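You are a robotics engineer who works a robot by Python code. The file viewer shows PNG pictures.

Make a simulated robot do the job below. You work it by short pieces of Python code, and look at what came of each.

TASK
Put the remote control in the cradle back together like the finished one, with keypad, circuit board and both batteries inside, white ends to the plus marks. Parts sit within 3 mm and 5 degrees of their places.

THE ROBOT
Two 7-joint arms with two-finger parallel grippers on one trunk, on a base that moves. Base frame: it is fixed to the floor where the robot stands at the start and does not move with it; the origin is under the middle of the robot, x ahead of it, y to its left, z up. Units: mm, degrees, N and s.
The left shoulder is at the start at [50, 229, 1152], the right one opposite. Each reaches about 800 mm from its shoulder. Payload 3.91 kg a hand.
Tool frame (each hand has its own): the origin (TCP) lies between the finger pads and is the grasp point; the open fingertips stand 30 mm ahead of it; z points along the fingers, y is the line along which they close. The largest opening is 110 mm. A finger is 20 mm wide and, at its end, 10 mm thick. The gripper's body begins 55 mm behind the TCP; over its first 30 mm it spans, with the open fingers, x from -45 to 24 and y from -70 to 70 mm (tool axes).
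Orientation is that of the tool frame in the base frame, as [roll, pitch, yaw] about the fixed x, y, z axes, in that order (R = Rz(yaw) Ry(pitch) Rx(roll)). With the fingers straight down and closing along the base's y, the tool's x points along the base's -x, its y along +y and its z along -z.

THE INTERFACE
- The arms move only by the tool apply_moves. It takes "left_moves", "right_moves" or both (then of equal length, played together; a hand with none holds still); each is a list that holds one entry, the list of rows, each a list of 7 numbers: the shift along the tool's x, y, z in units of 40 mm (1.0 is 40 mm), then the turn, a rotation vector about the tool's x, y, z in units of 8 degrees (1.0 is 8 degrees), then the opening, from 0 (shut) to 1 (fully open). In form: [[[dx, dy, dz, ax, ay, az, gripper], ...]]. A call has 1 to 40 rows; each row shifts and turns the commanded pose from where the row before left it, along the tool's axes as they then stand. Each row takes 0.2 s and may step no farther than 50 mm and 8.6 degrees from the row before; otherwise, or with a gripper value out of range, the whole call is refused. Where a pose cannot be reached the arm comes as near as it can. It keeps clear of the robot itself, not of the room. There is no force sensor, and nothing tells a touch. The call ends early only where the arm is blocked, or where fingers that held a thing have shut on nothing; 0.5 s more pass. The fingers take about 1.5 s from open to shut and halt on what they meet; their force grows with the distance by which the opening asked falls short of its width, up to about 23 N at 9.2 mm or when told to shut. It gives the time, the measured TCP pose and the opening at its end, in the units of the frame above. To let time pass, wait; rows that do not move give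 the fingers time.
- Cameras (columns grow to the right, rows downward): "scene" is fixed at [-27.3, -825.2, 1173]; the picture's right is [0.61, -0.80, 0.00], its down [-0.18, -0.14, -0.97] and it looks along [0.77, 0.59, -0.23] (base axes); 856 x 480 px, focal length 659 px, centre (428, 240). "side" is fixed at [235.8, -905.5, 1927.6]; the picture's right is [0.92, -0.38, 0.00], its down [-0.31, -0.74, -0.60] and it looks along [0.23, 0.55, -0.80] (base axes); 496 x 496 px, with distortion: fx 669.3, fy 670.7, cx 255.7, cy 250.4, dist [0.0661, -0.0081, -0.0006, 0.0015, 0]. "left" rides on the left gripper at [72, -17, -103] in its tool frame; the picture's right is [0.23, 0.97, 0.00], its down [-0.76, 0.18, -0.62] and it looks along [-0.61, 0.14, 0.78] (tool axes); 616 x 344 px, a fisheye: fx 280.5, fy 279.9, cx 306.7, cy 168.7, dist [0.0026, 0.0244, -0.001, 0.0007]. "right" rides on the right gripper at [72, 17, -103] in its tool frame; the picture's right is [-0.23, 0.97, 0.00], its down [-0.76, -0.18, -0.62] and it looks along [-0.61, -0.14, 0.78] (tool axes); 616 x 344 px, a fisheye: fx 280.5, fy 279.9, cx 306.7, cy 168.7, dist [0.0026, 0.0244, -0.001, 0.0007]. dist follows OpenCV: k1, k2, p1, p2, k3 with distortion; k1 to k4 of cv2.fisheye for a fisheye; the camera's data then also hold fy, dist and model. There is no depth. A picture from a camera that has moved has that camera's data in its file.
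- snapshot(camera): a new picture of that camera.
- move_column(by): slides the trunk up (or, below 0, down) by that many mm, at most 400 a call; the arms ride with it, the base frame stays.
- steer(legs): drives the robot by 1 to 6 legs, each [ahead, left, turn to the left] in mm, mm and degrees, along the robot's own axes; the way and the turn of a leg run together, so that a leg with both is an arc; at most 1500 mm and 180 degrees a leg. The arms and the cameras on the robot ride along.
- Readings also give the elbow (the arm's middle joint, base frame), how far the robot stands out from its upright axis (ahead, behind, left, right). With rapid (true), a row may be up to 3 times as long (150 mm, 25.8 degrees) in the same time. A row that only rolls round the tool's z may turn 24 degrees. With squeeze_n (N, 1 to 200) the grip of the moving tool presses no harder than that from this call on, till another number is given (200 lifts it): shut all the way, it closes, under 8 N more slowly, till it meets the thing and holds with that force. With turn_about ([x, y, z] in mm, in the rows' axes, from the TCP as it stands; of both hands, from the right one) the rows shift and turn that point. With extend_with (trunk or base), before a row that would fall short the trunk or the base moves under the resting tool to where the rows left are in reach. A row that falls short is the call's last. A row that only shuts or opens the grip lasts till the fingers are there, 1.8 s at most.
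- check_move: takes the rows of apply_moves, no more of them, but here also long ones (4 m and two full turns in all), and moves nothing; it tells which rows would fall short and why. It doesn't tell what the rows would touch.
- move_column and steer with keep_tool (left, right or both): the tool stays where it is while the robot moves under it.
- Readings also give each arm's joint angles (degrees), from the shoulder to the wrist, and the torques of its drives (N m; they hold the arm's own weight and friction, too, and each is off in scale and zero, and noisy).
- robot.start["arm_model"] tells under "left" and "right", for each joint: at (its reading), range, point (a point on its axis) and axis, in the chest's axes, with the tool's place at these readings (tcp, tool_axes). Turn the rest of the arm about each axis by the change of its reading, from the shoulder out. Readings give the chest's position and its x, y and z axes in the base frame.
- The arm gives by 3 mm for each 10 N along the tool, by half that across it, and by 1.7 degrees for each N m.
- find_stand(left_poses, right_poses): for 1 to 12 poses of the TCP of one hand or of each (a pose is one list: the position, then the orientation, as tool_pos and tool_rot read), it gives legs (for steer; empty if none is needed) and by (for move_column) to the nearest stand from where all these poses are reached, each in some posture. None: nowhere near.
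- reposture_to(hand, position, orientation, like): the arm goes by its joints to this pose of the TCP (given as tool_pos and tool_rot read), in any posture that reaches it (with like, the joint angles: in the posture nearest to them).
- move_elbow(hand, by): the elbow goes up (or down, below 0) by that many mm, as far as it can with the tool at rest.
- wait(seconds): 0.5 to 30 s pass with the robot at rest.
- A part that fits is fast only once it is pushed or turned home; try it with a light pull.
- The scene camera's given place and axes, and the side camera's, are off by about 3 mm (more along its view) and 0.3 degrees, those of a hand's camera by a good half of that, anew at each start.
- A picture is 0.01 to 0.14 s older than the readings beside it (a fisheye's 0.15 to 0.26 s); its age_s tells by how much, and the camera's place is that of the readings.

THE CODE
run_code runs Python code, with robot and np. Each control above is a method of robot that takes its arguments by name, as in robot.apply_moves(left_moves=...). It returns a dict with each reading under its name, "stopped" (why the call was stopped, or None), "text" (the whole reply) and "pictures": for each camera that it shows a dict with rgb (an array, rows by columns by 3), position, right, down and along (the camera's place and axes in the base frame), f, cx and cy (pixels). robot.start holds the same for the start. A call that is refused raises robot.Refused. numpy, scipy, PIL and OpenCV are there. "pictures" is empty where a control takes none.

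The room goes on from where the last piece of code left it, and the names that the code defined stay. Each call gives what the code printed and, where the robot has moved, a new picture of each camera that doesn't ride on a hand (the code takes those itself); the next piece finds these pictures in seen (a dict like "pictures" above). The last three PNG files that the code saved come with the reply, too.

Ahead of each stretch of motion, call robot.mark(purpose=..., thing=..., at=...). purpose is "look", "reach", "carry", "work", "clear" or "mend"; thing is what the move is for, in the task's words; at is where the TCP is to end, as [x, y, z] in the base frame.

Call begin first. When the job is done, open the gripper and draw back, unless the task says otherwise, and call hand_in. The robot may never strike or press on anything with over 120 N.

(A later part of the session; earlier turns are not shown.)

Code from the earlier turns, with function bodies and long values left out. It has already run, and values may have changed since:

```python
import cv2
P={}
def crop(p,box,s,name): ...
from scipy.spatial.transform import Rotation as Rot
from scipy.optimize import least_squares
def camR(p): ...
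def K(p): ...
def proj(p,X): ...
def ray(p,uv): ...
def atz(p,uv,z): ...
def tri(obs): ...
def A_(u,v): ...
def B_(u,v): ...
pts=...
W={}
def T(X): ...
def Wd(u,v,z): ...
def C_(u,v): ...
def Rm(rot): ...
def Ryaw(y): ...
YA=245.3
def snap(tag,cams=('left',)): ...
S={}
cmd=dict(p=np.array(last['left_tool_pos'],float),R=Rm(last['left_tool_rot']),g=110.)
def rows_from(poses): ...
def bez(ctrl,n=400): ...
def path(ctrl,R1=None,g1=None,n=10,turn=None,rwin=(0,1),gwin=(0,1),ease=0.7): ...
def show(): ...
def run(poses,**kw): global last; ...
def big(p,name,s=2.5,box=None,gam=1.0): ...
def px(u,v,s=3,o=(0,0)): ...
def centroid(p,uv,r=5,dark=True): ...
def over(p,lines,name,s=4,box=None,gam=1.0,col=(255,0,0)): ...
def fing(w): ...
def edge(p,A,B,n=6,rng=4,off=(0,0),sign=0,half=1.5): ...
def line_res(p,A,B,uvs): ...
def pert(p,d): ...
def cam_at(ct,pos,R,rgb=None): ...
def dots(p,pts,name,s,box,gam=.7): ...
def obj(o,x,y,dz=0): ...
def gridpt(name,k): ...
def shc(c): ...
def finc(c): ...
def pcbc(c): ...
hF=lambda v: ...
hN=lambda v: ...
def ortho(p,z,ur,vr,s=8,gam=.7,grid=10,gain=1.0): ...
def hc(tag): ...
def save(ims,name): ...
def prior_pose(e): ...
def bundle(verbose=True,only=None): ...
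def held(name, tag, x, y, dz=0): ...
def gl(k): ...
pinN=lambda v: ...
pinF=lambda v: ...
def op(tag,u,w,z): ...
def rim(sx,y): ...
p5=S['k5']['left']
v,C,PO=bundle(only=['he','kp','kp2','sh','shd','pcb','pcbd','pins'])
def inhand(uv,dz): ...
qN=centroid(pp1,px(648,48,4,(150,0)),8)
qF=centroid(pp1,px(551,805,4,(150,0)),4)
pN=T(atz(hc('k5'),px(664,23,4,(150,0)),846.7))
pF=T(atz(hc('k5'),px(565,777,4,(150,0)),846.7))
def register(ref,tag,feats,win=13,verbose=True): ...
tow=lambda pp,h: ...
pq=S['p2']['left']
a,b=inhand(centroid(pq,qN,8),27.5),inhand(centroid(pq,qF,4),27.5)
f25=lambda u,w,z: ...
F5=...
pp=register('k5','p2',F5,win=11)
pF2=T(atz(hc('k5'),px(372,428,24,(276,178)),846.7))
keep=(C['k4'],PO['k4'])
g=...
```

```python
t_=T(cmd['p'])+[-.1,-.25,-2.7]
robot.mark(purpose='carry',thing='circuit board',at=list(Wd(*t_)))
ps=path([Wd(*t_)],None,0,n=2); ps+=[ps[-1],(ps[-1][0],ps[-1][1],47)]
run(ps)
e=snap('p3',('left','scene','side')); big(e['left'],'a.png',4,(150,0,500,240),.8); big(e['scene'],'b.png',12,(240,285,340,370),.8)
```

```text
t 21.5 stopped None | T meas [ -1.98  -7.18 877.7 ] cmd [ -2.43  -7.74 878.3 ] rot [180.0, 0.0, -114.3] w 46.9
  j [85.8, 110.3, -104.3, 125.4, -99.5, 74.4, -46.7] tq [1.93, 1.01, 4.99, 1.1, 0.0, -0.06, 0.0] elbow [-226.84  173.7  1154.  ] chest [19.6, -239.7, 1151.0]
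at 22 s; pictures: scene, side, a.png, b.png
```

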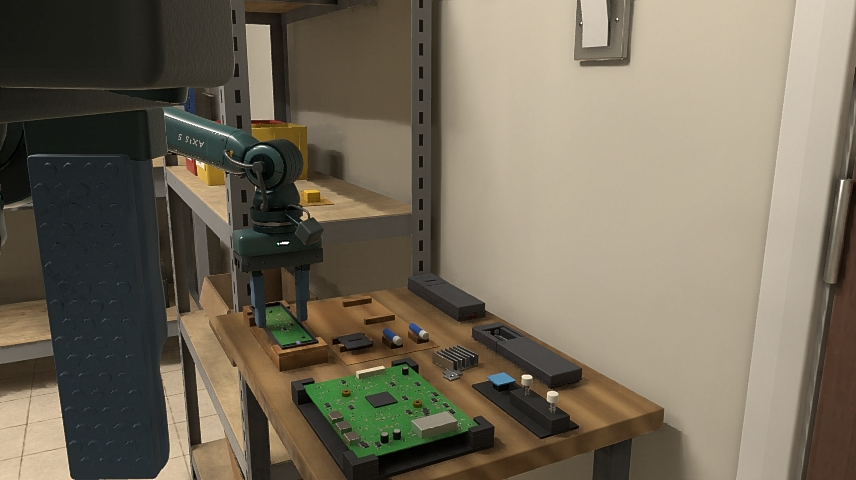

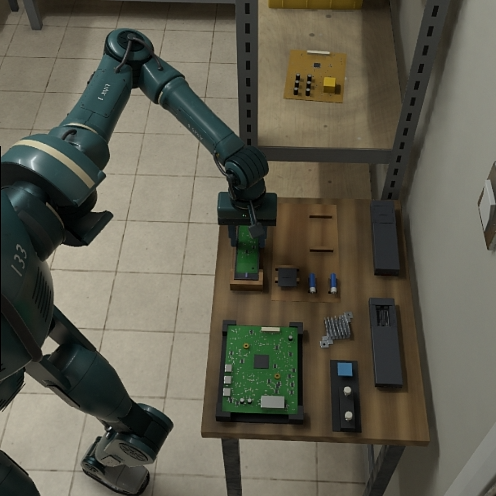

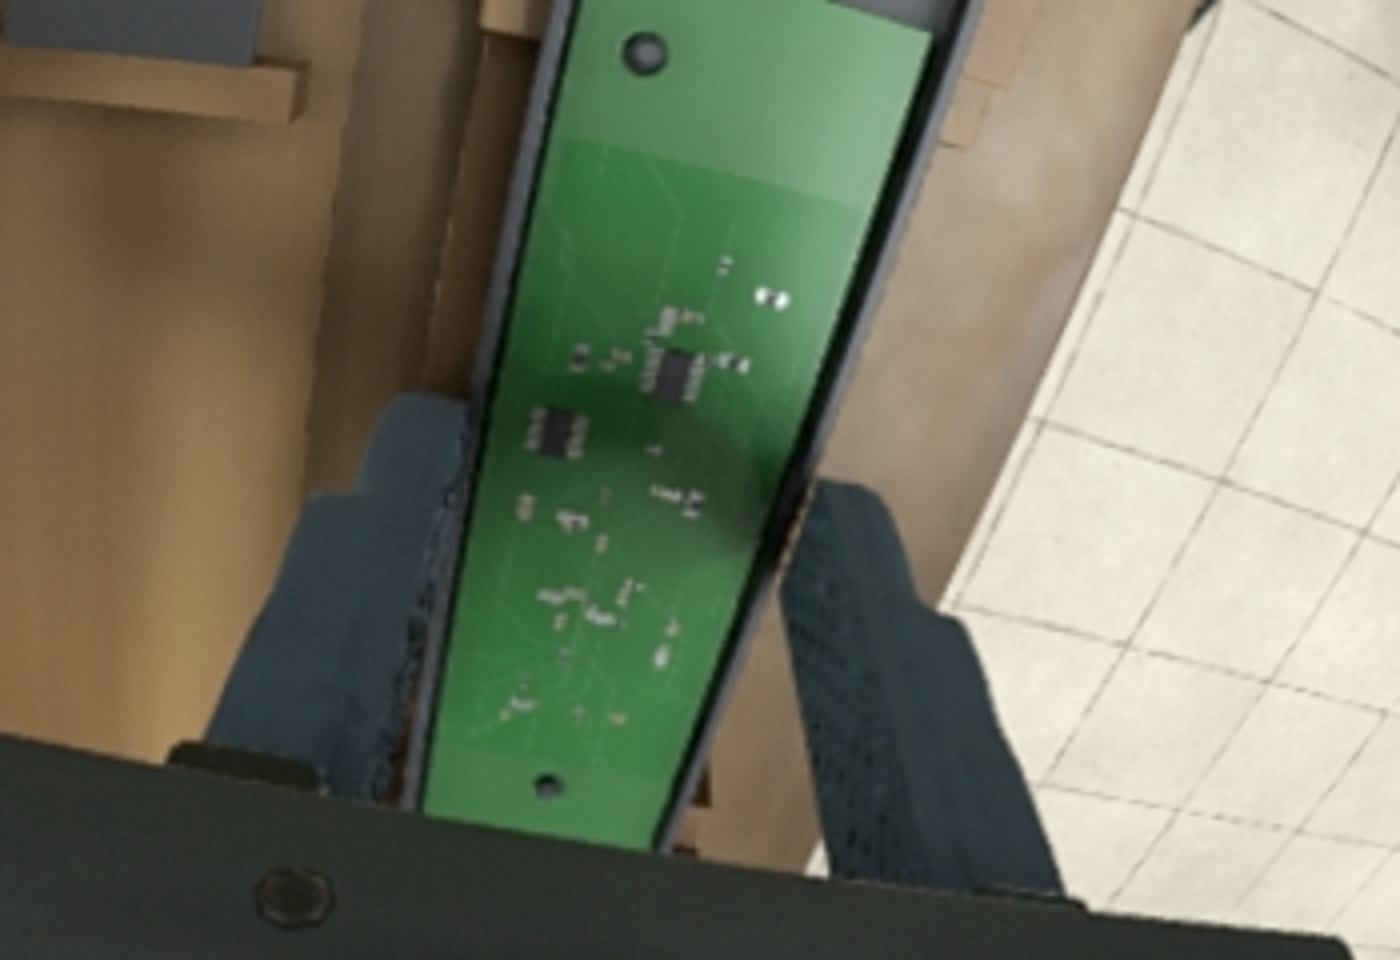

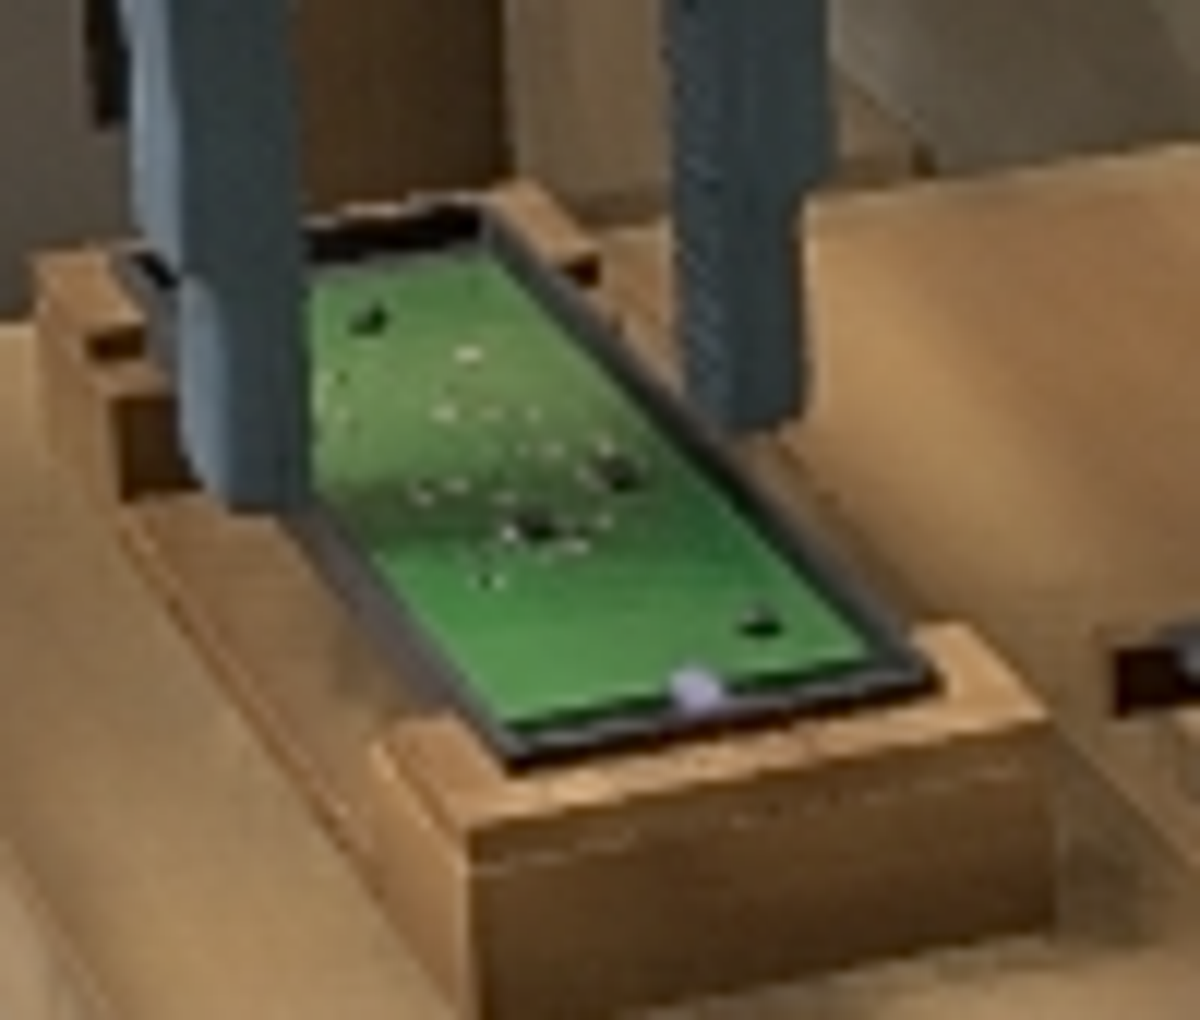

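```python
for k,(a_,b_) in pts.items():
    if k[:3] in('bac','cov','b1','b2','mat','fin'):
        X,e_=tri([(C['scene'],A_(*a_)),(C['side'],B_(*b_))]); W[k]=X; print(k,T(X),e_)
big(P['side'],'a.png',3,(380,100,496,496),.7); big(P['scene'],'b.png',6,(555,0,655,85),.7); big(P['right'],'c.png',4,(0,0,300,300),.7)
```

```text
back_fl [ 237.06 -121.62  837.01] [array([0.3, 0.1]), array([-0.2, -0.2])]
back_fr [ 283.35 -121.54  837.48] [array([-0.2, -0.1]), array([0.1, 0.1])]
back_nl [ 235.88 -300.14  837.67] [array([-0.2, -0.1]), array([0.1, 0.1])]
back_nr [ 282.95 -298.77  837.31] [array([0., 0.]), array([-0., -0.])]
fin_fl [254.53 118.85 846.03] [array([0.1, 0. ]), array([-0.1, -0.1])]
fin_fr [301.46 120.25 845.21] [array([0.2, 0.1]), array([-0.1, -0.1])]
fin_nl [250.89 -60.04 845.68] [array([-0.5, -0.2]), array([0.3, 0.3])]
fin_nr [298.11 -58.46 845.47] [array([-0.1, -0. ]), array([0.1, 0.1])]
mat_nl [  48.68 -123.78  820.24] [array([-0.2, -0.1]), array([0.1, 0.1])]
mat_nr [ 183.46 -122.24  819.91] [array([-0.2, -0.1]), array([0.1, 0.1])]
cov_fl [ 60.6  -53.31 830.62] [array([0.2, 0.1]), array([-0.1, -0.1])]
cov_fr [ 98.11 -52.14 830.11] [array([0., 0.]), array([-0., -0.])]
cov_nl [ 60.35 -96.79 831.29] [array([0.5, 0.1]), array([-0.3, -0.2])]
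cov_nr [ 97.03 -95.78 831.1 ] [array([0.3, 0.1]), array([-0.2, -0.1])]
b1 [ 129.03 -105.4   831.03] [array([-0.3, -0.1]), array([0.2, 0.1])]
b2 [ 170.52 -103.79  830.88] [array([-0.5, -0.1]), array([0.3, 0.2])]
at 22 s; pictures: a.png, b.png, c.png
```

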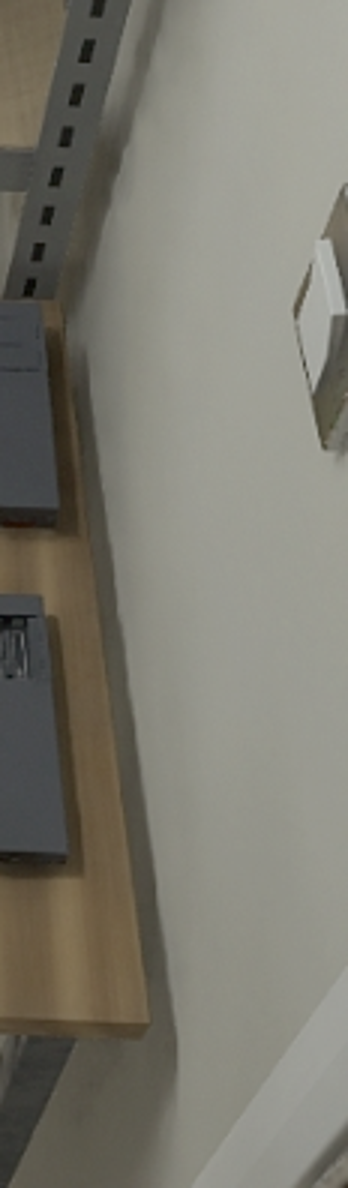

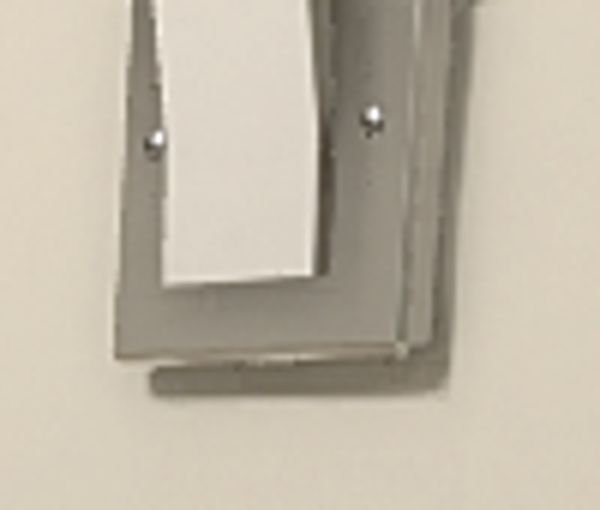

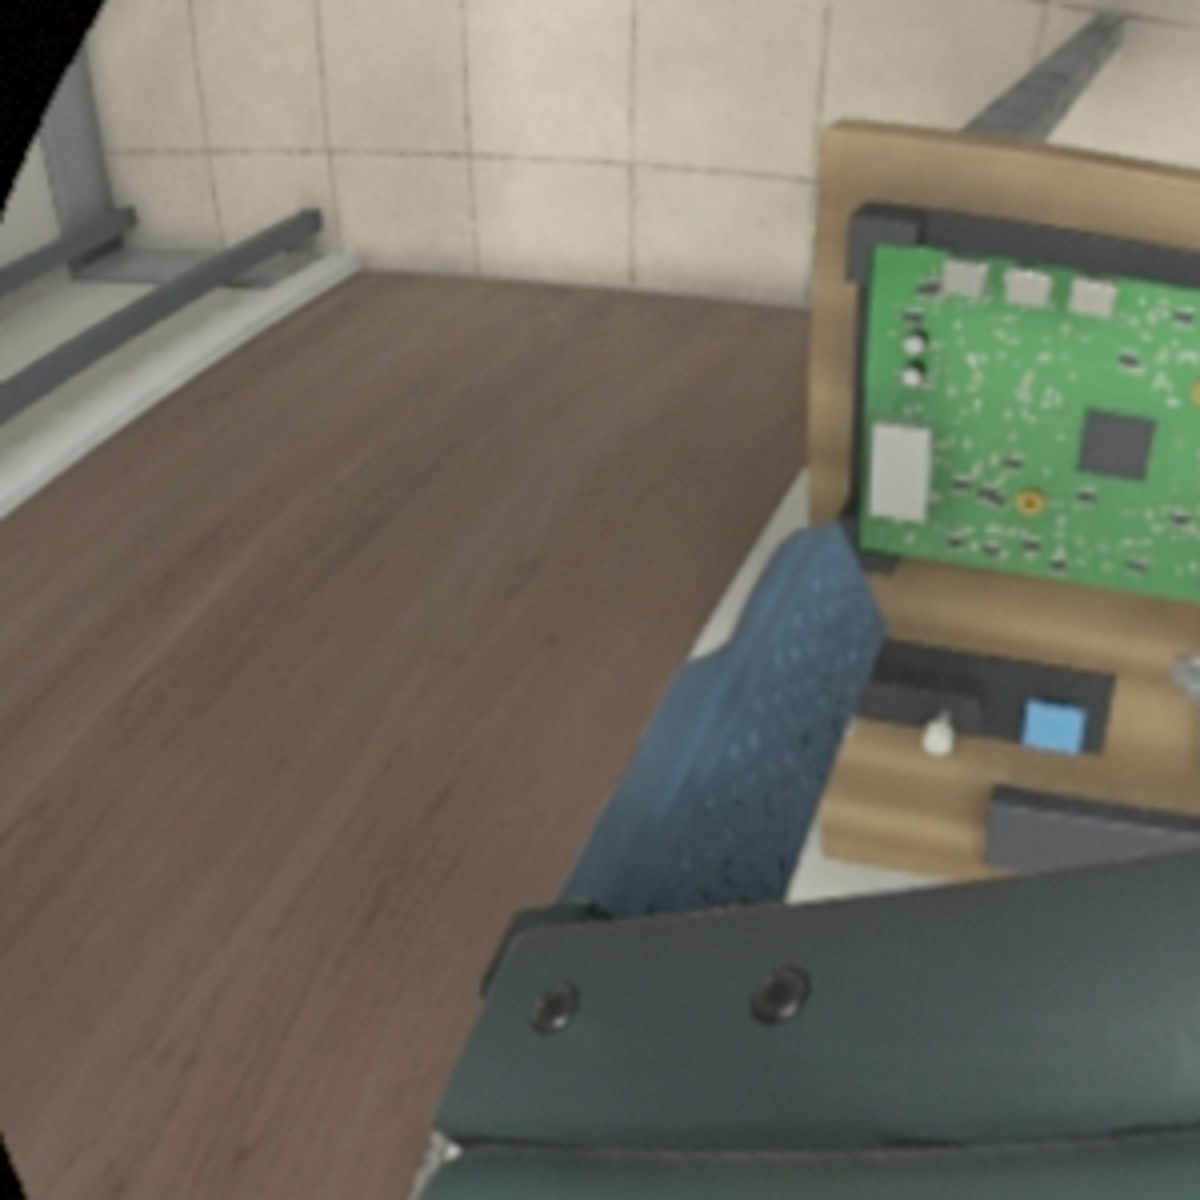

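```python
for n,a_,b_ in (('plate far-bottom',px(114,358,6,(555,0)),px(293,314,3,(380,100))),('plate near-bottom front',px(405,352,6,(555,0)),px(323,449,3,(380,100))),('plate near-bottom wall',px(431,346,6,(555,0)),px(334,449,3,(380,100))),('shadow',(682,432),px(178,1045,3,(380,100)))):
    X,e_=tri([(C['scene'],a_),(C['side'],b_)]); print(n,T(X),e_)
for q in ((365,272),(630,290),(805,310),(150,250)): print(T(atz(P['right'],px(*q,4),0)))
print(T(atz(C['side'],B_(1148,1305),818)))
# gripper body width from the scene picture
sc=dict(C['scene']); sc['rgb']=S['p1']['scene']['rgb']; p_,R_=prior_pose(S['p1'])[:2]
over(sc,[np.array([(22,-w,-55),(22,w,-55),(22,w,-105),(22,-w,-105),(22,-w,-55)])@R_.T+p_ for w in (50,70)],'a.png',8,(310,140,430,290),.7)
```

```text
plate far-bottom [ 334.45 -193.99 1200.67] [array([0.7, 0.2]), array([-0.5, -0.4])]
plate near-bottom front [ 336.58 -274.06 1199.99] [array([-0.5, -0.1]), array([0.3, 0.3])]
plate near-bottom wall [ 341.23 -275.29 1201.27] [array([-0.9, -0.2]), array([0.6, 0.5])]
shadow [ 348.44 -394.23  784.75] [array([-3.3, -1.3]), array([1.3, 1.9])]
[  343.96 -1317.07     0.  ]
[ 342.13 -898.79    0.  ]
[ 344.18 -666.14    0.  ]
[  322.9  -1750.82     0.  ]
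[ 323.11 -391.82  818.  ]
at 22 s; pictures: a.png
```

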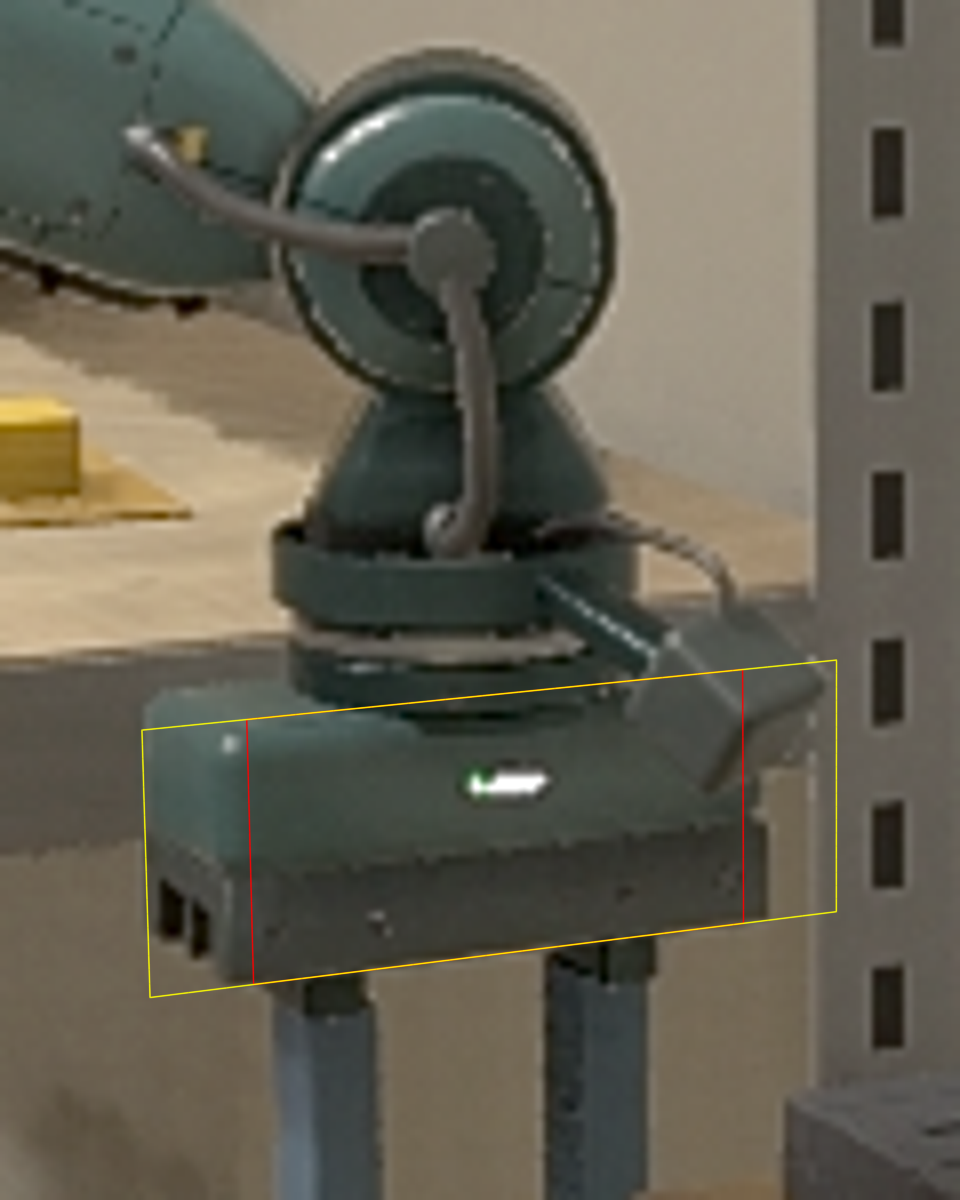

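```python
robot.mark(purpose='reach',thing='back shell of the remote control',at=list(Wd(259.8,-210.5,857)))
run(path([Wd(-2.4,-7.7,925),Wd(130,-50,925),Wd(243,-146,895)],Ryaw(YA-.1),60,n=12,gwin=(.1,.6)))
e=snap('b1',('left','scene','side')); big(e['left'],'a.png',3,(0,0,616,260),.7)
save([ortho(hc('b1'),837.3,(228,292),(-205,-112),12,.5),ortho(hc('b1'),824,(228,292),(-205,-112),12,.5)],'b.png')
```

```text
t 24.3 stopped None | T meas [ 244.05 -145.31  894.1 ] cmd [ 243. -146.  895.] rot [179.6, -0.1, -114.6] w 59.7
  j [88.3, 57.9, -100.5, 67.6, -86.0, 78.9, -54.0] tq [12.2, 0.2, 5.31, 0.2, -0.09, -0.14, 0.05] elbow [  -6.7    12.88 1139.5 ] chest [19.7, -239.9, 1151.4]
at 24 s; pictures: scene, side, a.png, b.png
```

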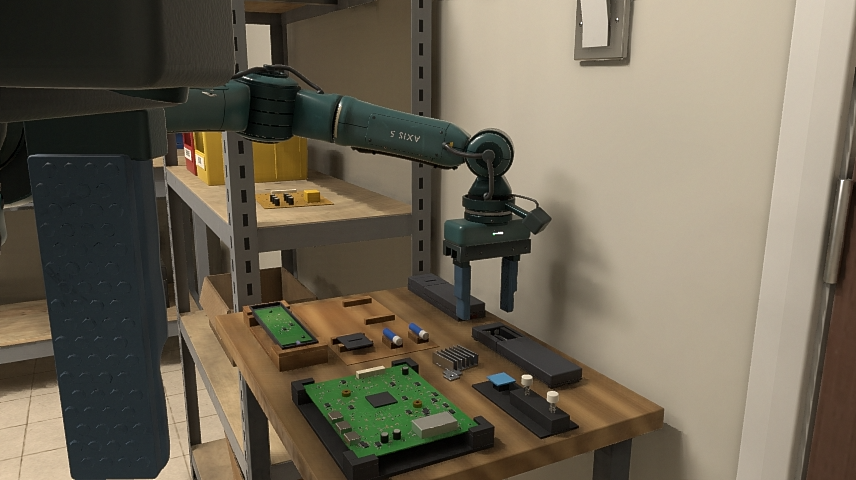

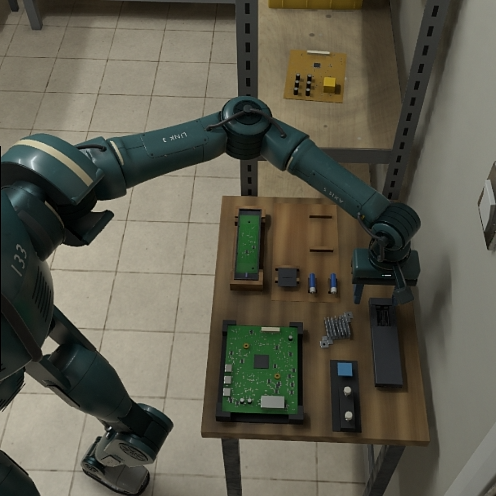

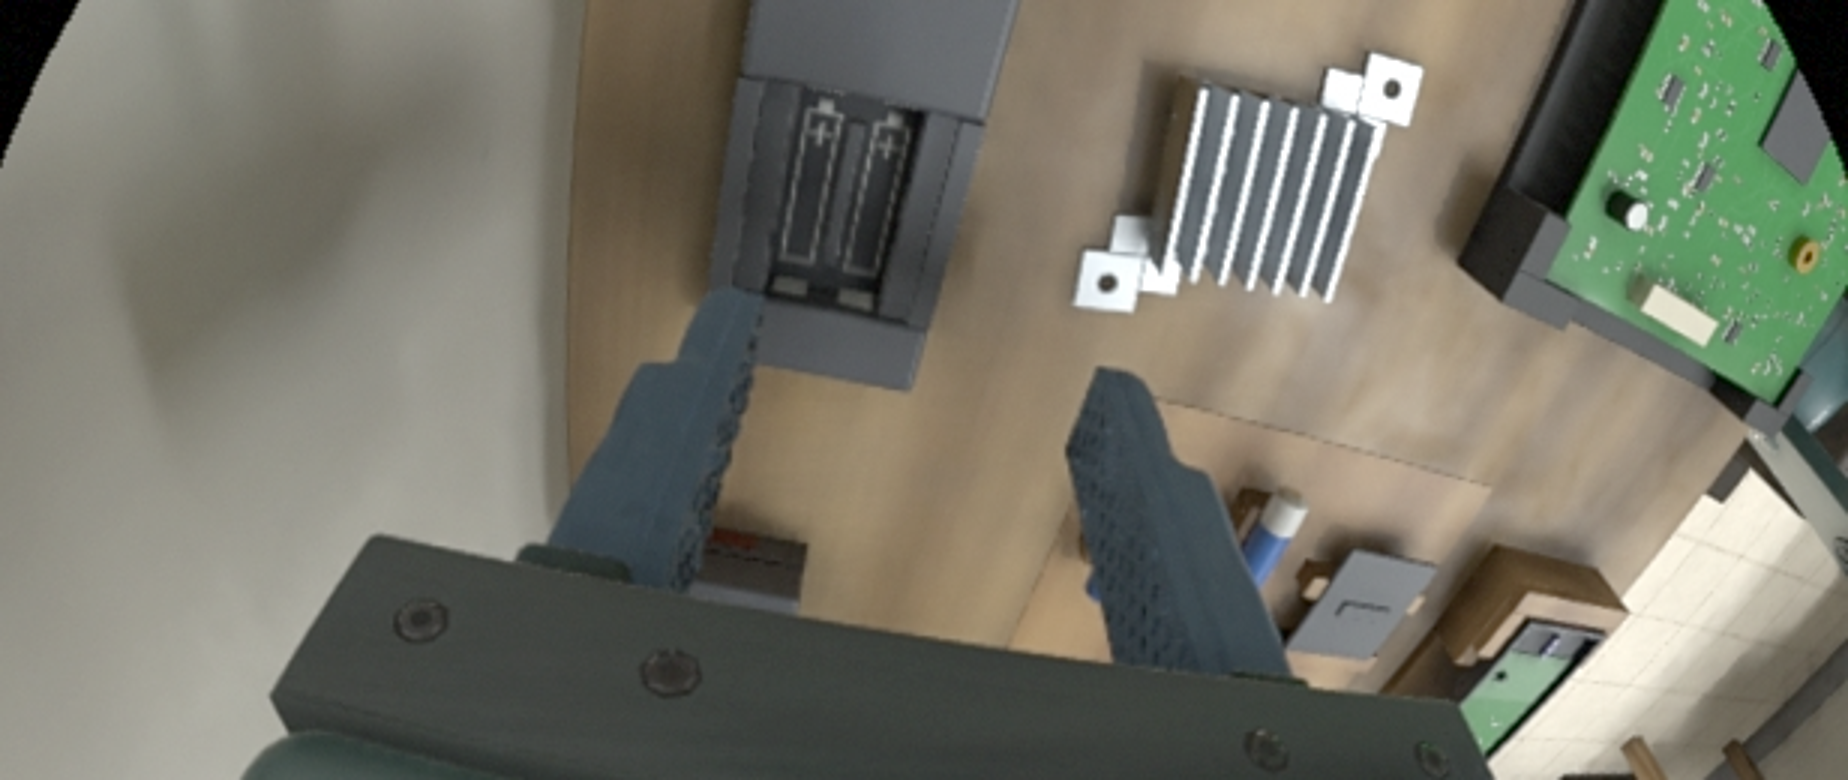

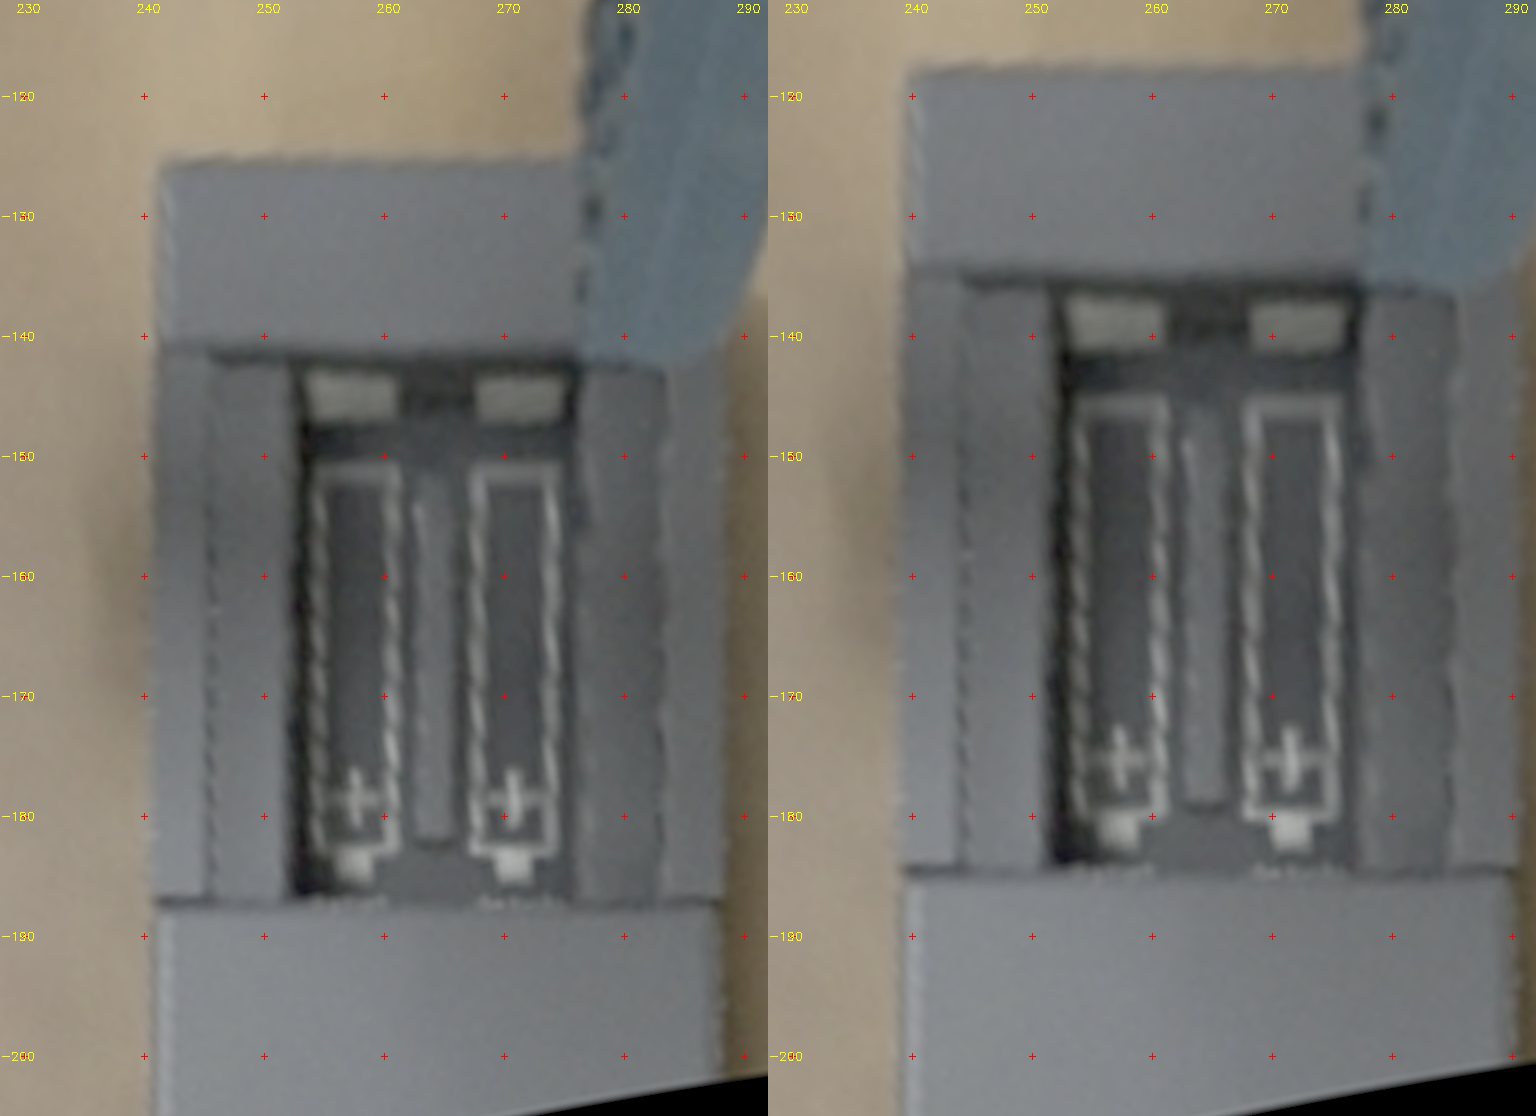

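```python
def scn(t,c='scene'):
    s=dict(C[c]); s['rgb']=S[t][c]['rgb']; return s
p_,R_=prior_pose(S['b1'])[:2]
def box(u0,u1,v0,v1,z): return [Wd(u0,v0,z),Wd(u1,v0,z),Wd(u1,v1,z),Wd(u0,v1,z),Wd(u0,v0,z)]
over(scn('b1'),[np.array(L)@R_.T+p_ for L in fing(61)]+[box(236.5,283.3,-299.5,-121.6,837.3)],'a.png',10,(440,270,590,390),.7)
over(scn('b1','side'),[np.array(L)@R_.T+p_ for L in fing(61)]+[box(236.5,283.3,-299.5,-121.6,837.3)],'b.png',9,(340,270,430,400),.6)
over(hc('b1'),[box(236.5,283.3,-299.5,-121.6,837.3),[shc(c)(v) for c in('nl','nr','fr','fl','nl')],[finc(c)(v) for c in('nl','nr','fr','fl','nl')],[W['cov_'+c] for c in('nl','nr','fr','fl','nl')],[W['mat_nl'],W['mat_nr']]],'c.png',4,(200,0,600,260),.7)
print(T(prior_pose(S['b1'])[2]),Rot.from_matrix(prior_pose(S['b1'])[3]@cmd['R'].T).as_rotvec(degrees=True))
```

```text
[ 242.87 -146.06  895.52] [0.16 0.35 0.24]
at 24 s; pictures: a.png, b.png, c.png
```

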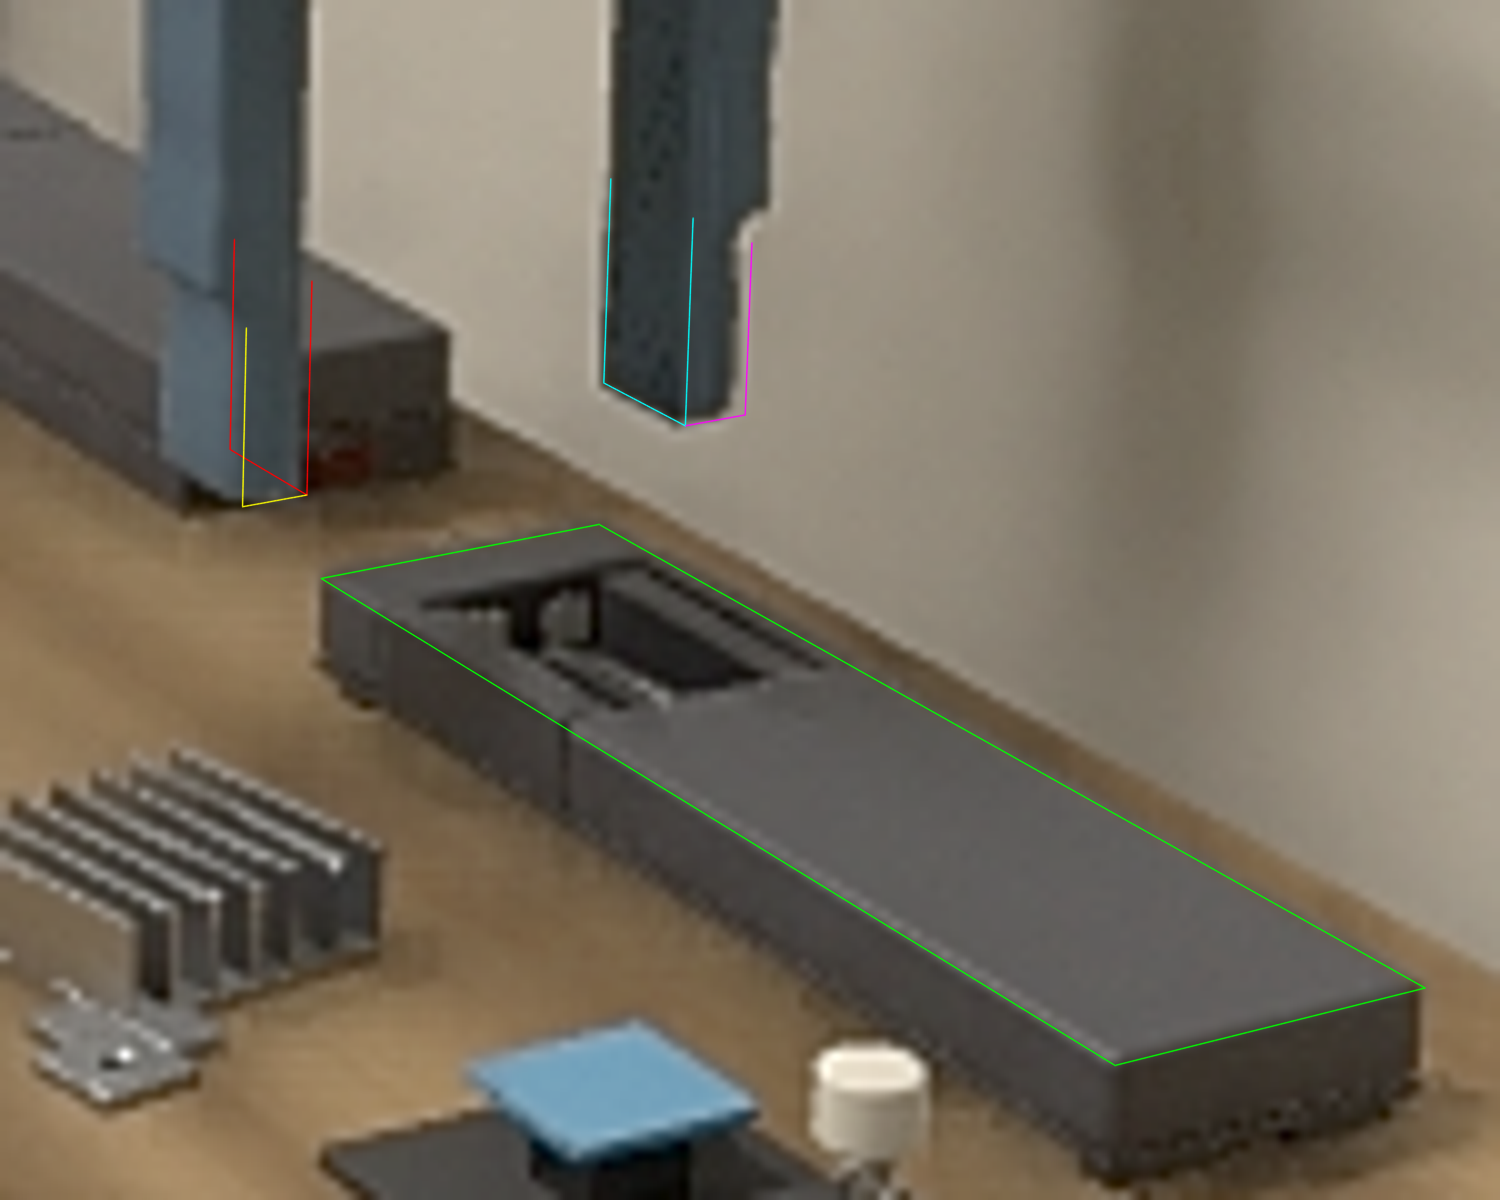

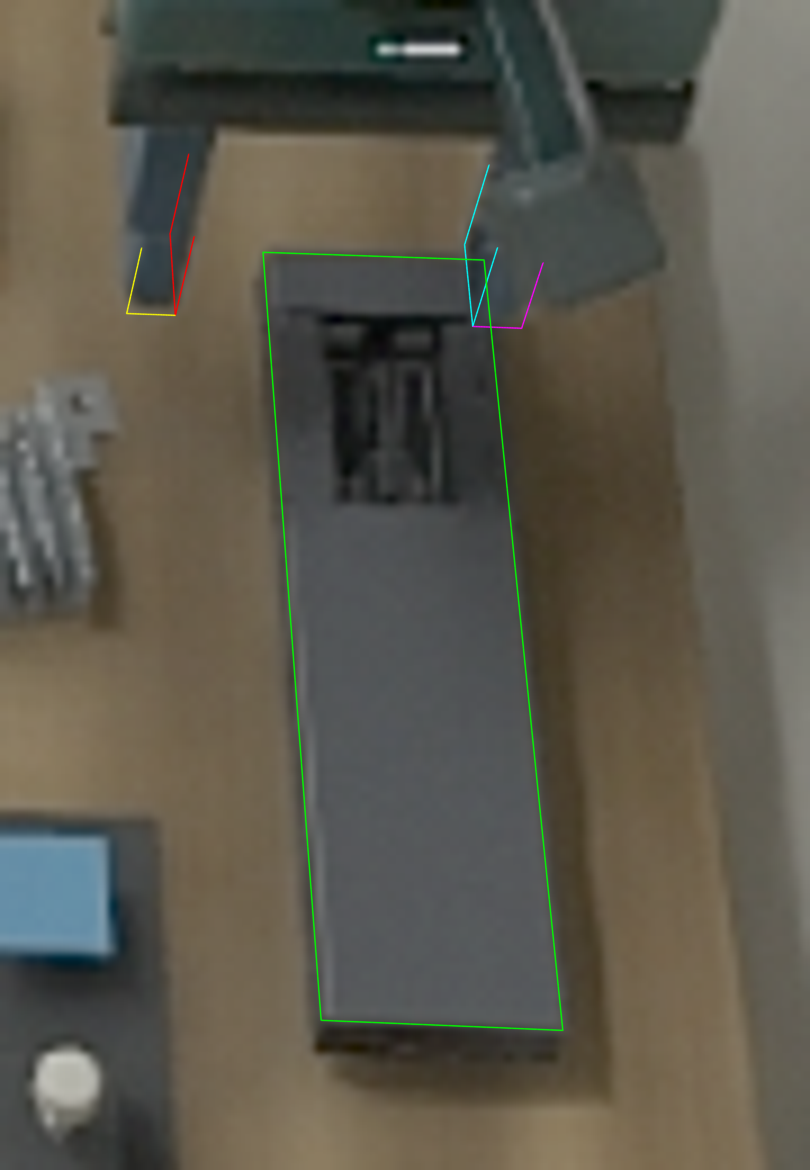

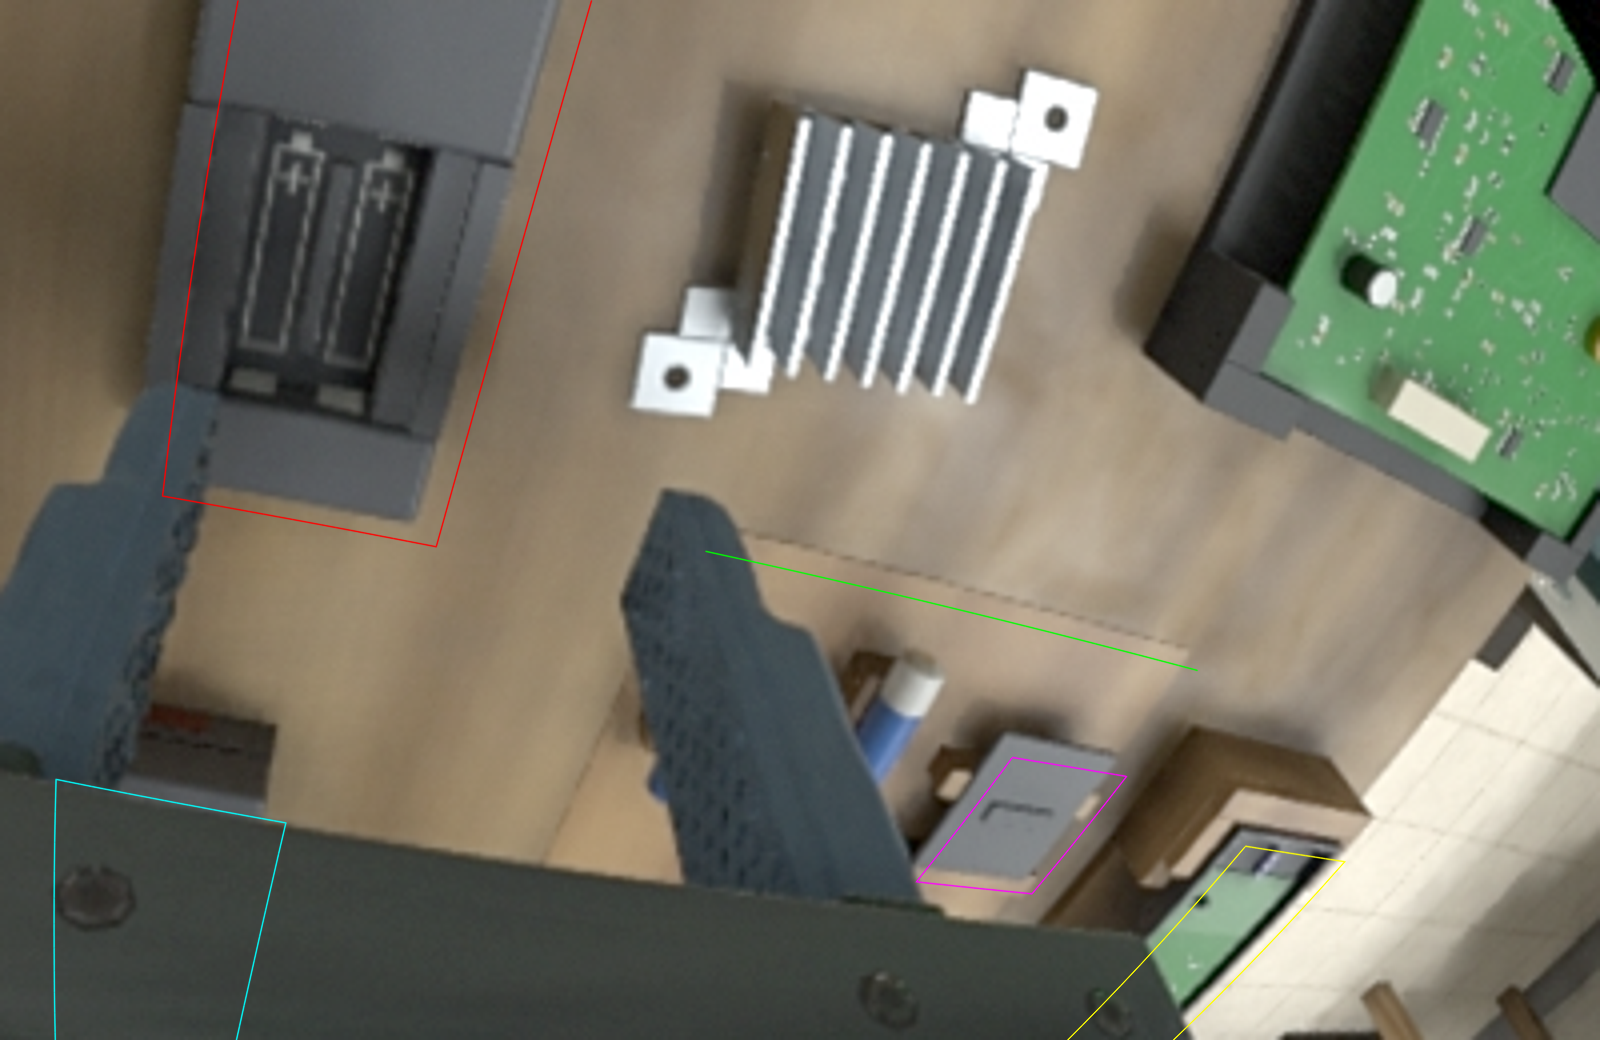

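```python
last=robot.wait(seconds=.5); show()
e=snap('b1',('left','scene','side'))
over(hc('b1'),[box(236.5,283.3,-299.5,-121.6,837.3),[shc(c)(v) for c in('nl','nr','fr','fl','nl')],[finc(c)(v) for c in('nl','nr','fr','fl','nl')],[W['cov_'+c] for c in('nl','nr','fr','fl','nl')],[W['mat_nl'],W['mat_nr']]],'a.png',4,(200,0,600,260),.7)
save([ortho(hc('b1'),837.3,(228,292),(-205,-112),12,.5),ortho(hc('b1'),824,(228,292),(-205,-112),12,.5)],'b.png')
```

```text
t 24.8 stopped None | T meas [ 243.69 -145.26  894.3 ] cmd [ 243. -146.  895.] rot [179.8, -0.1, -114.6] w 59.7
  j [88.3, 58.0, -100.5, 67.9, -86.1, 78.8, -53.9] tq [13.06, 0.5, 5.28, 0.14, 0.0, -0.05, 0.02] elbow [  -6.27   13.63 1143.3 ] chest [19.6, -239.7, 1151.4]
at 25 s; pictures: scene, side, a.png, b.png
```

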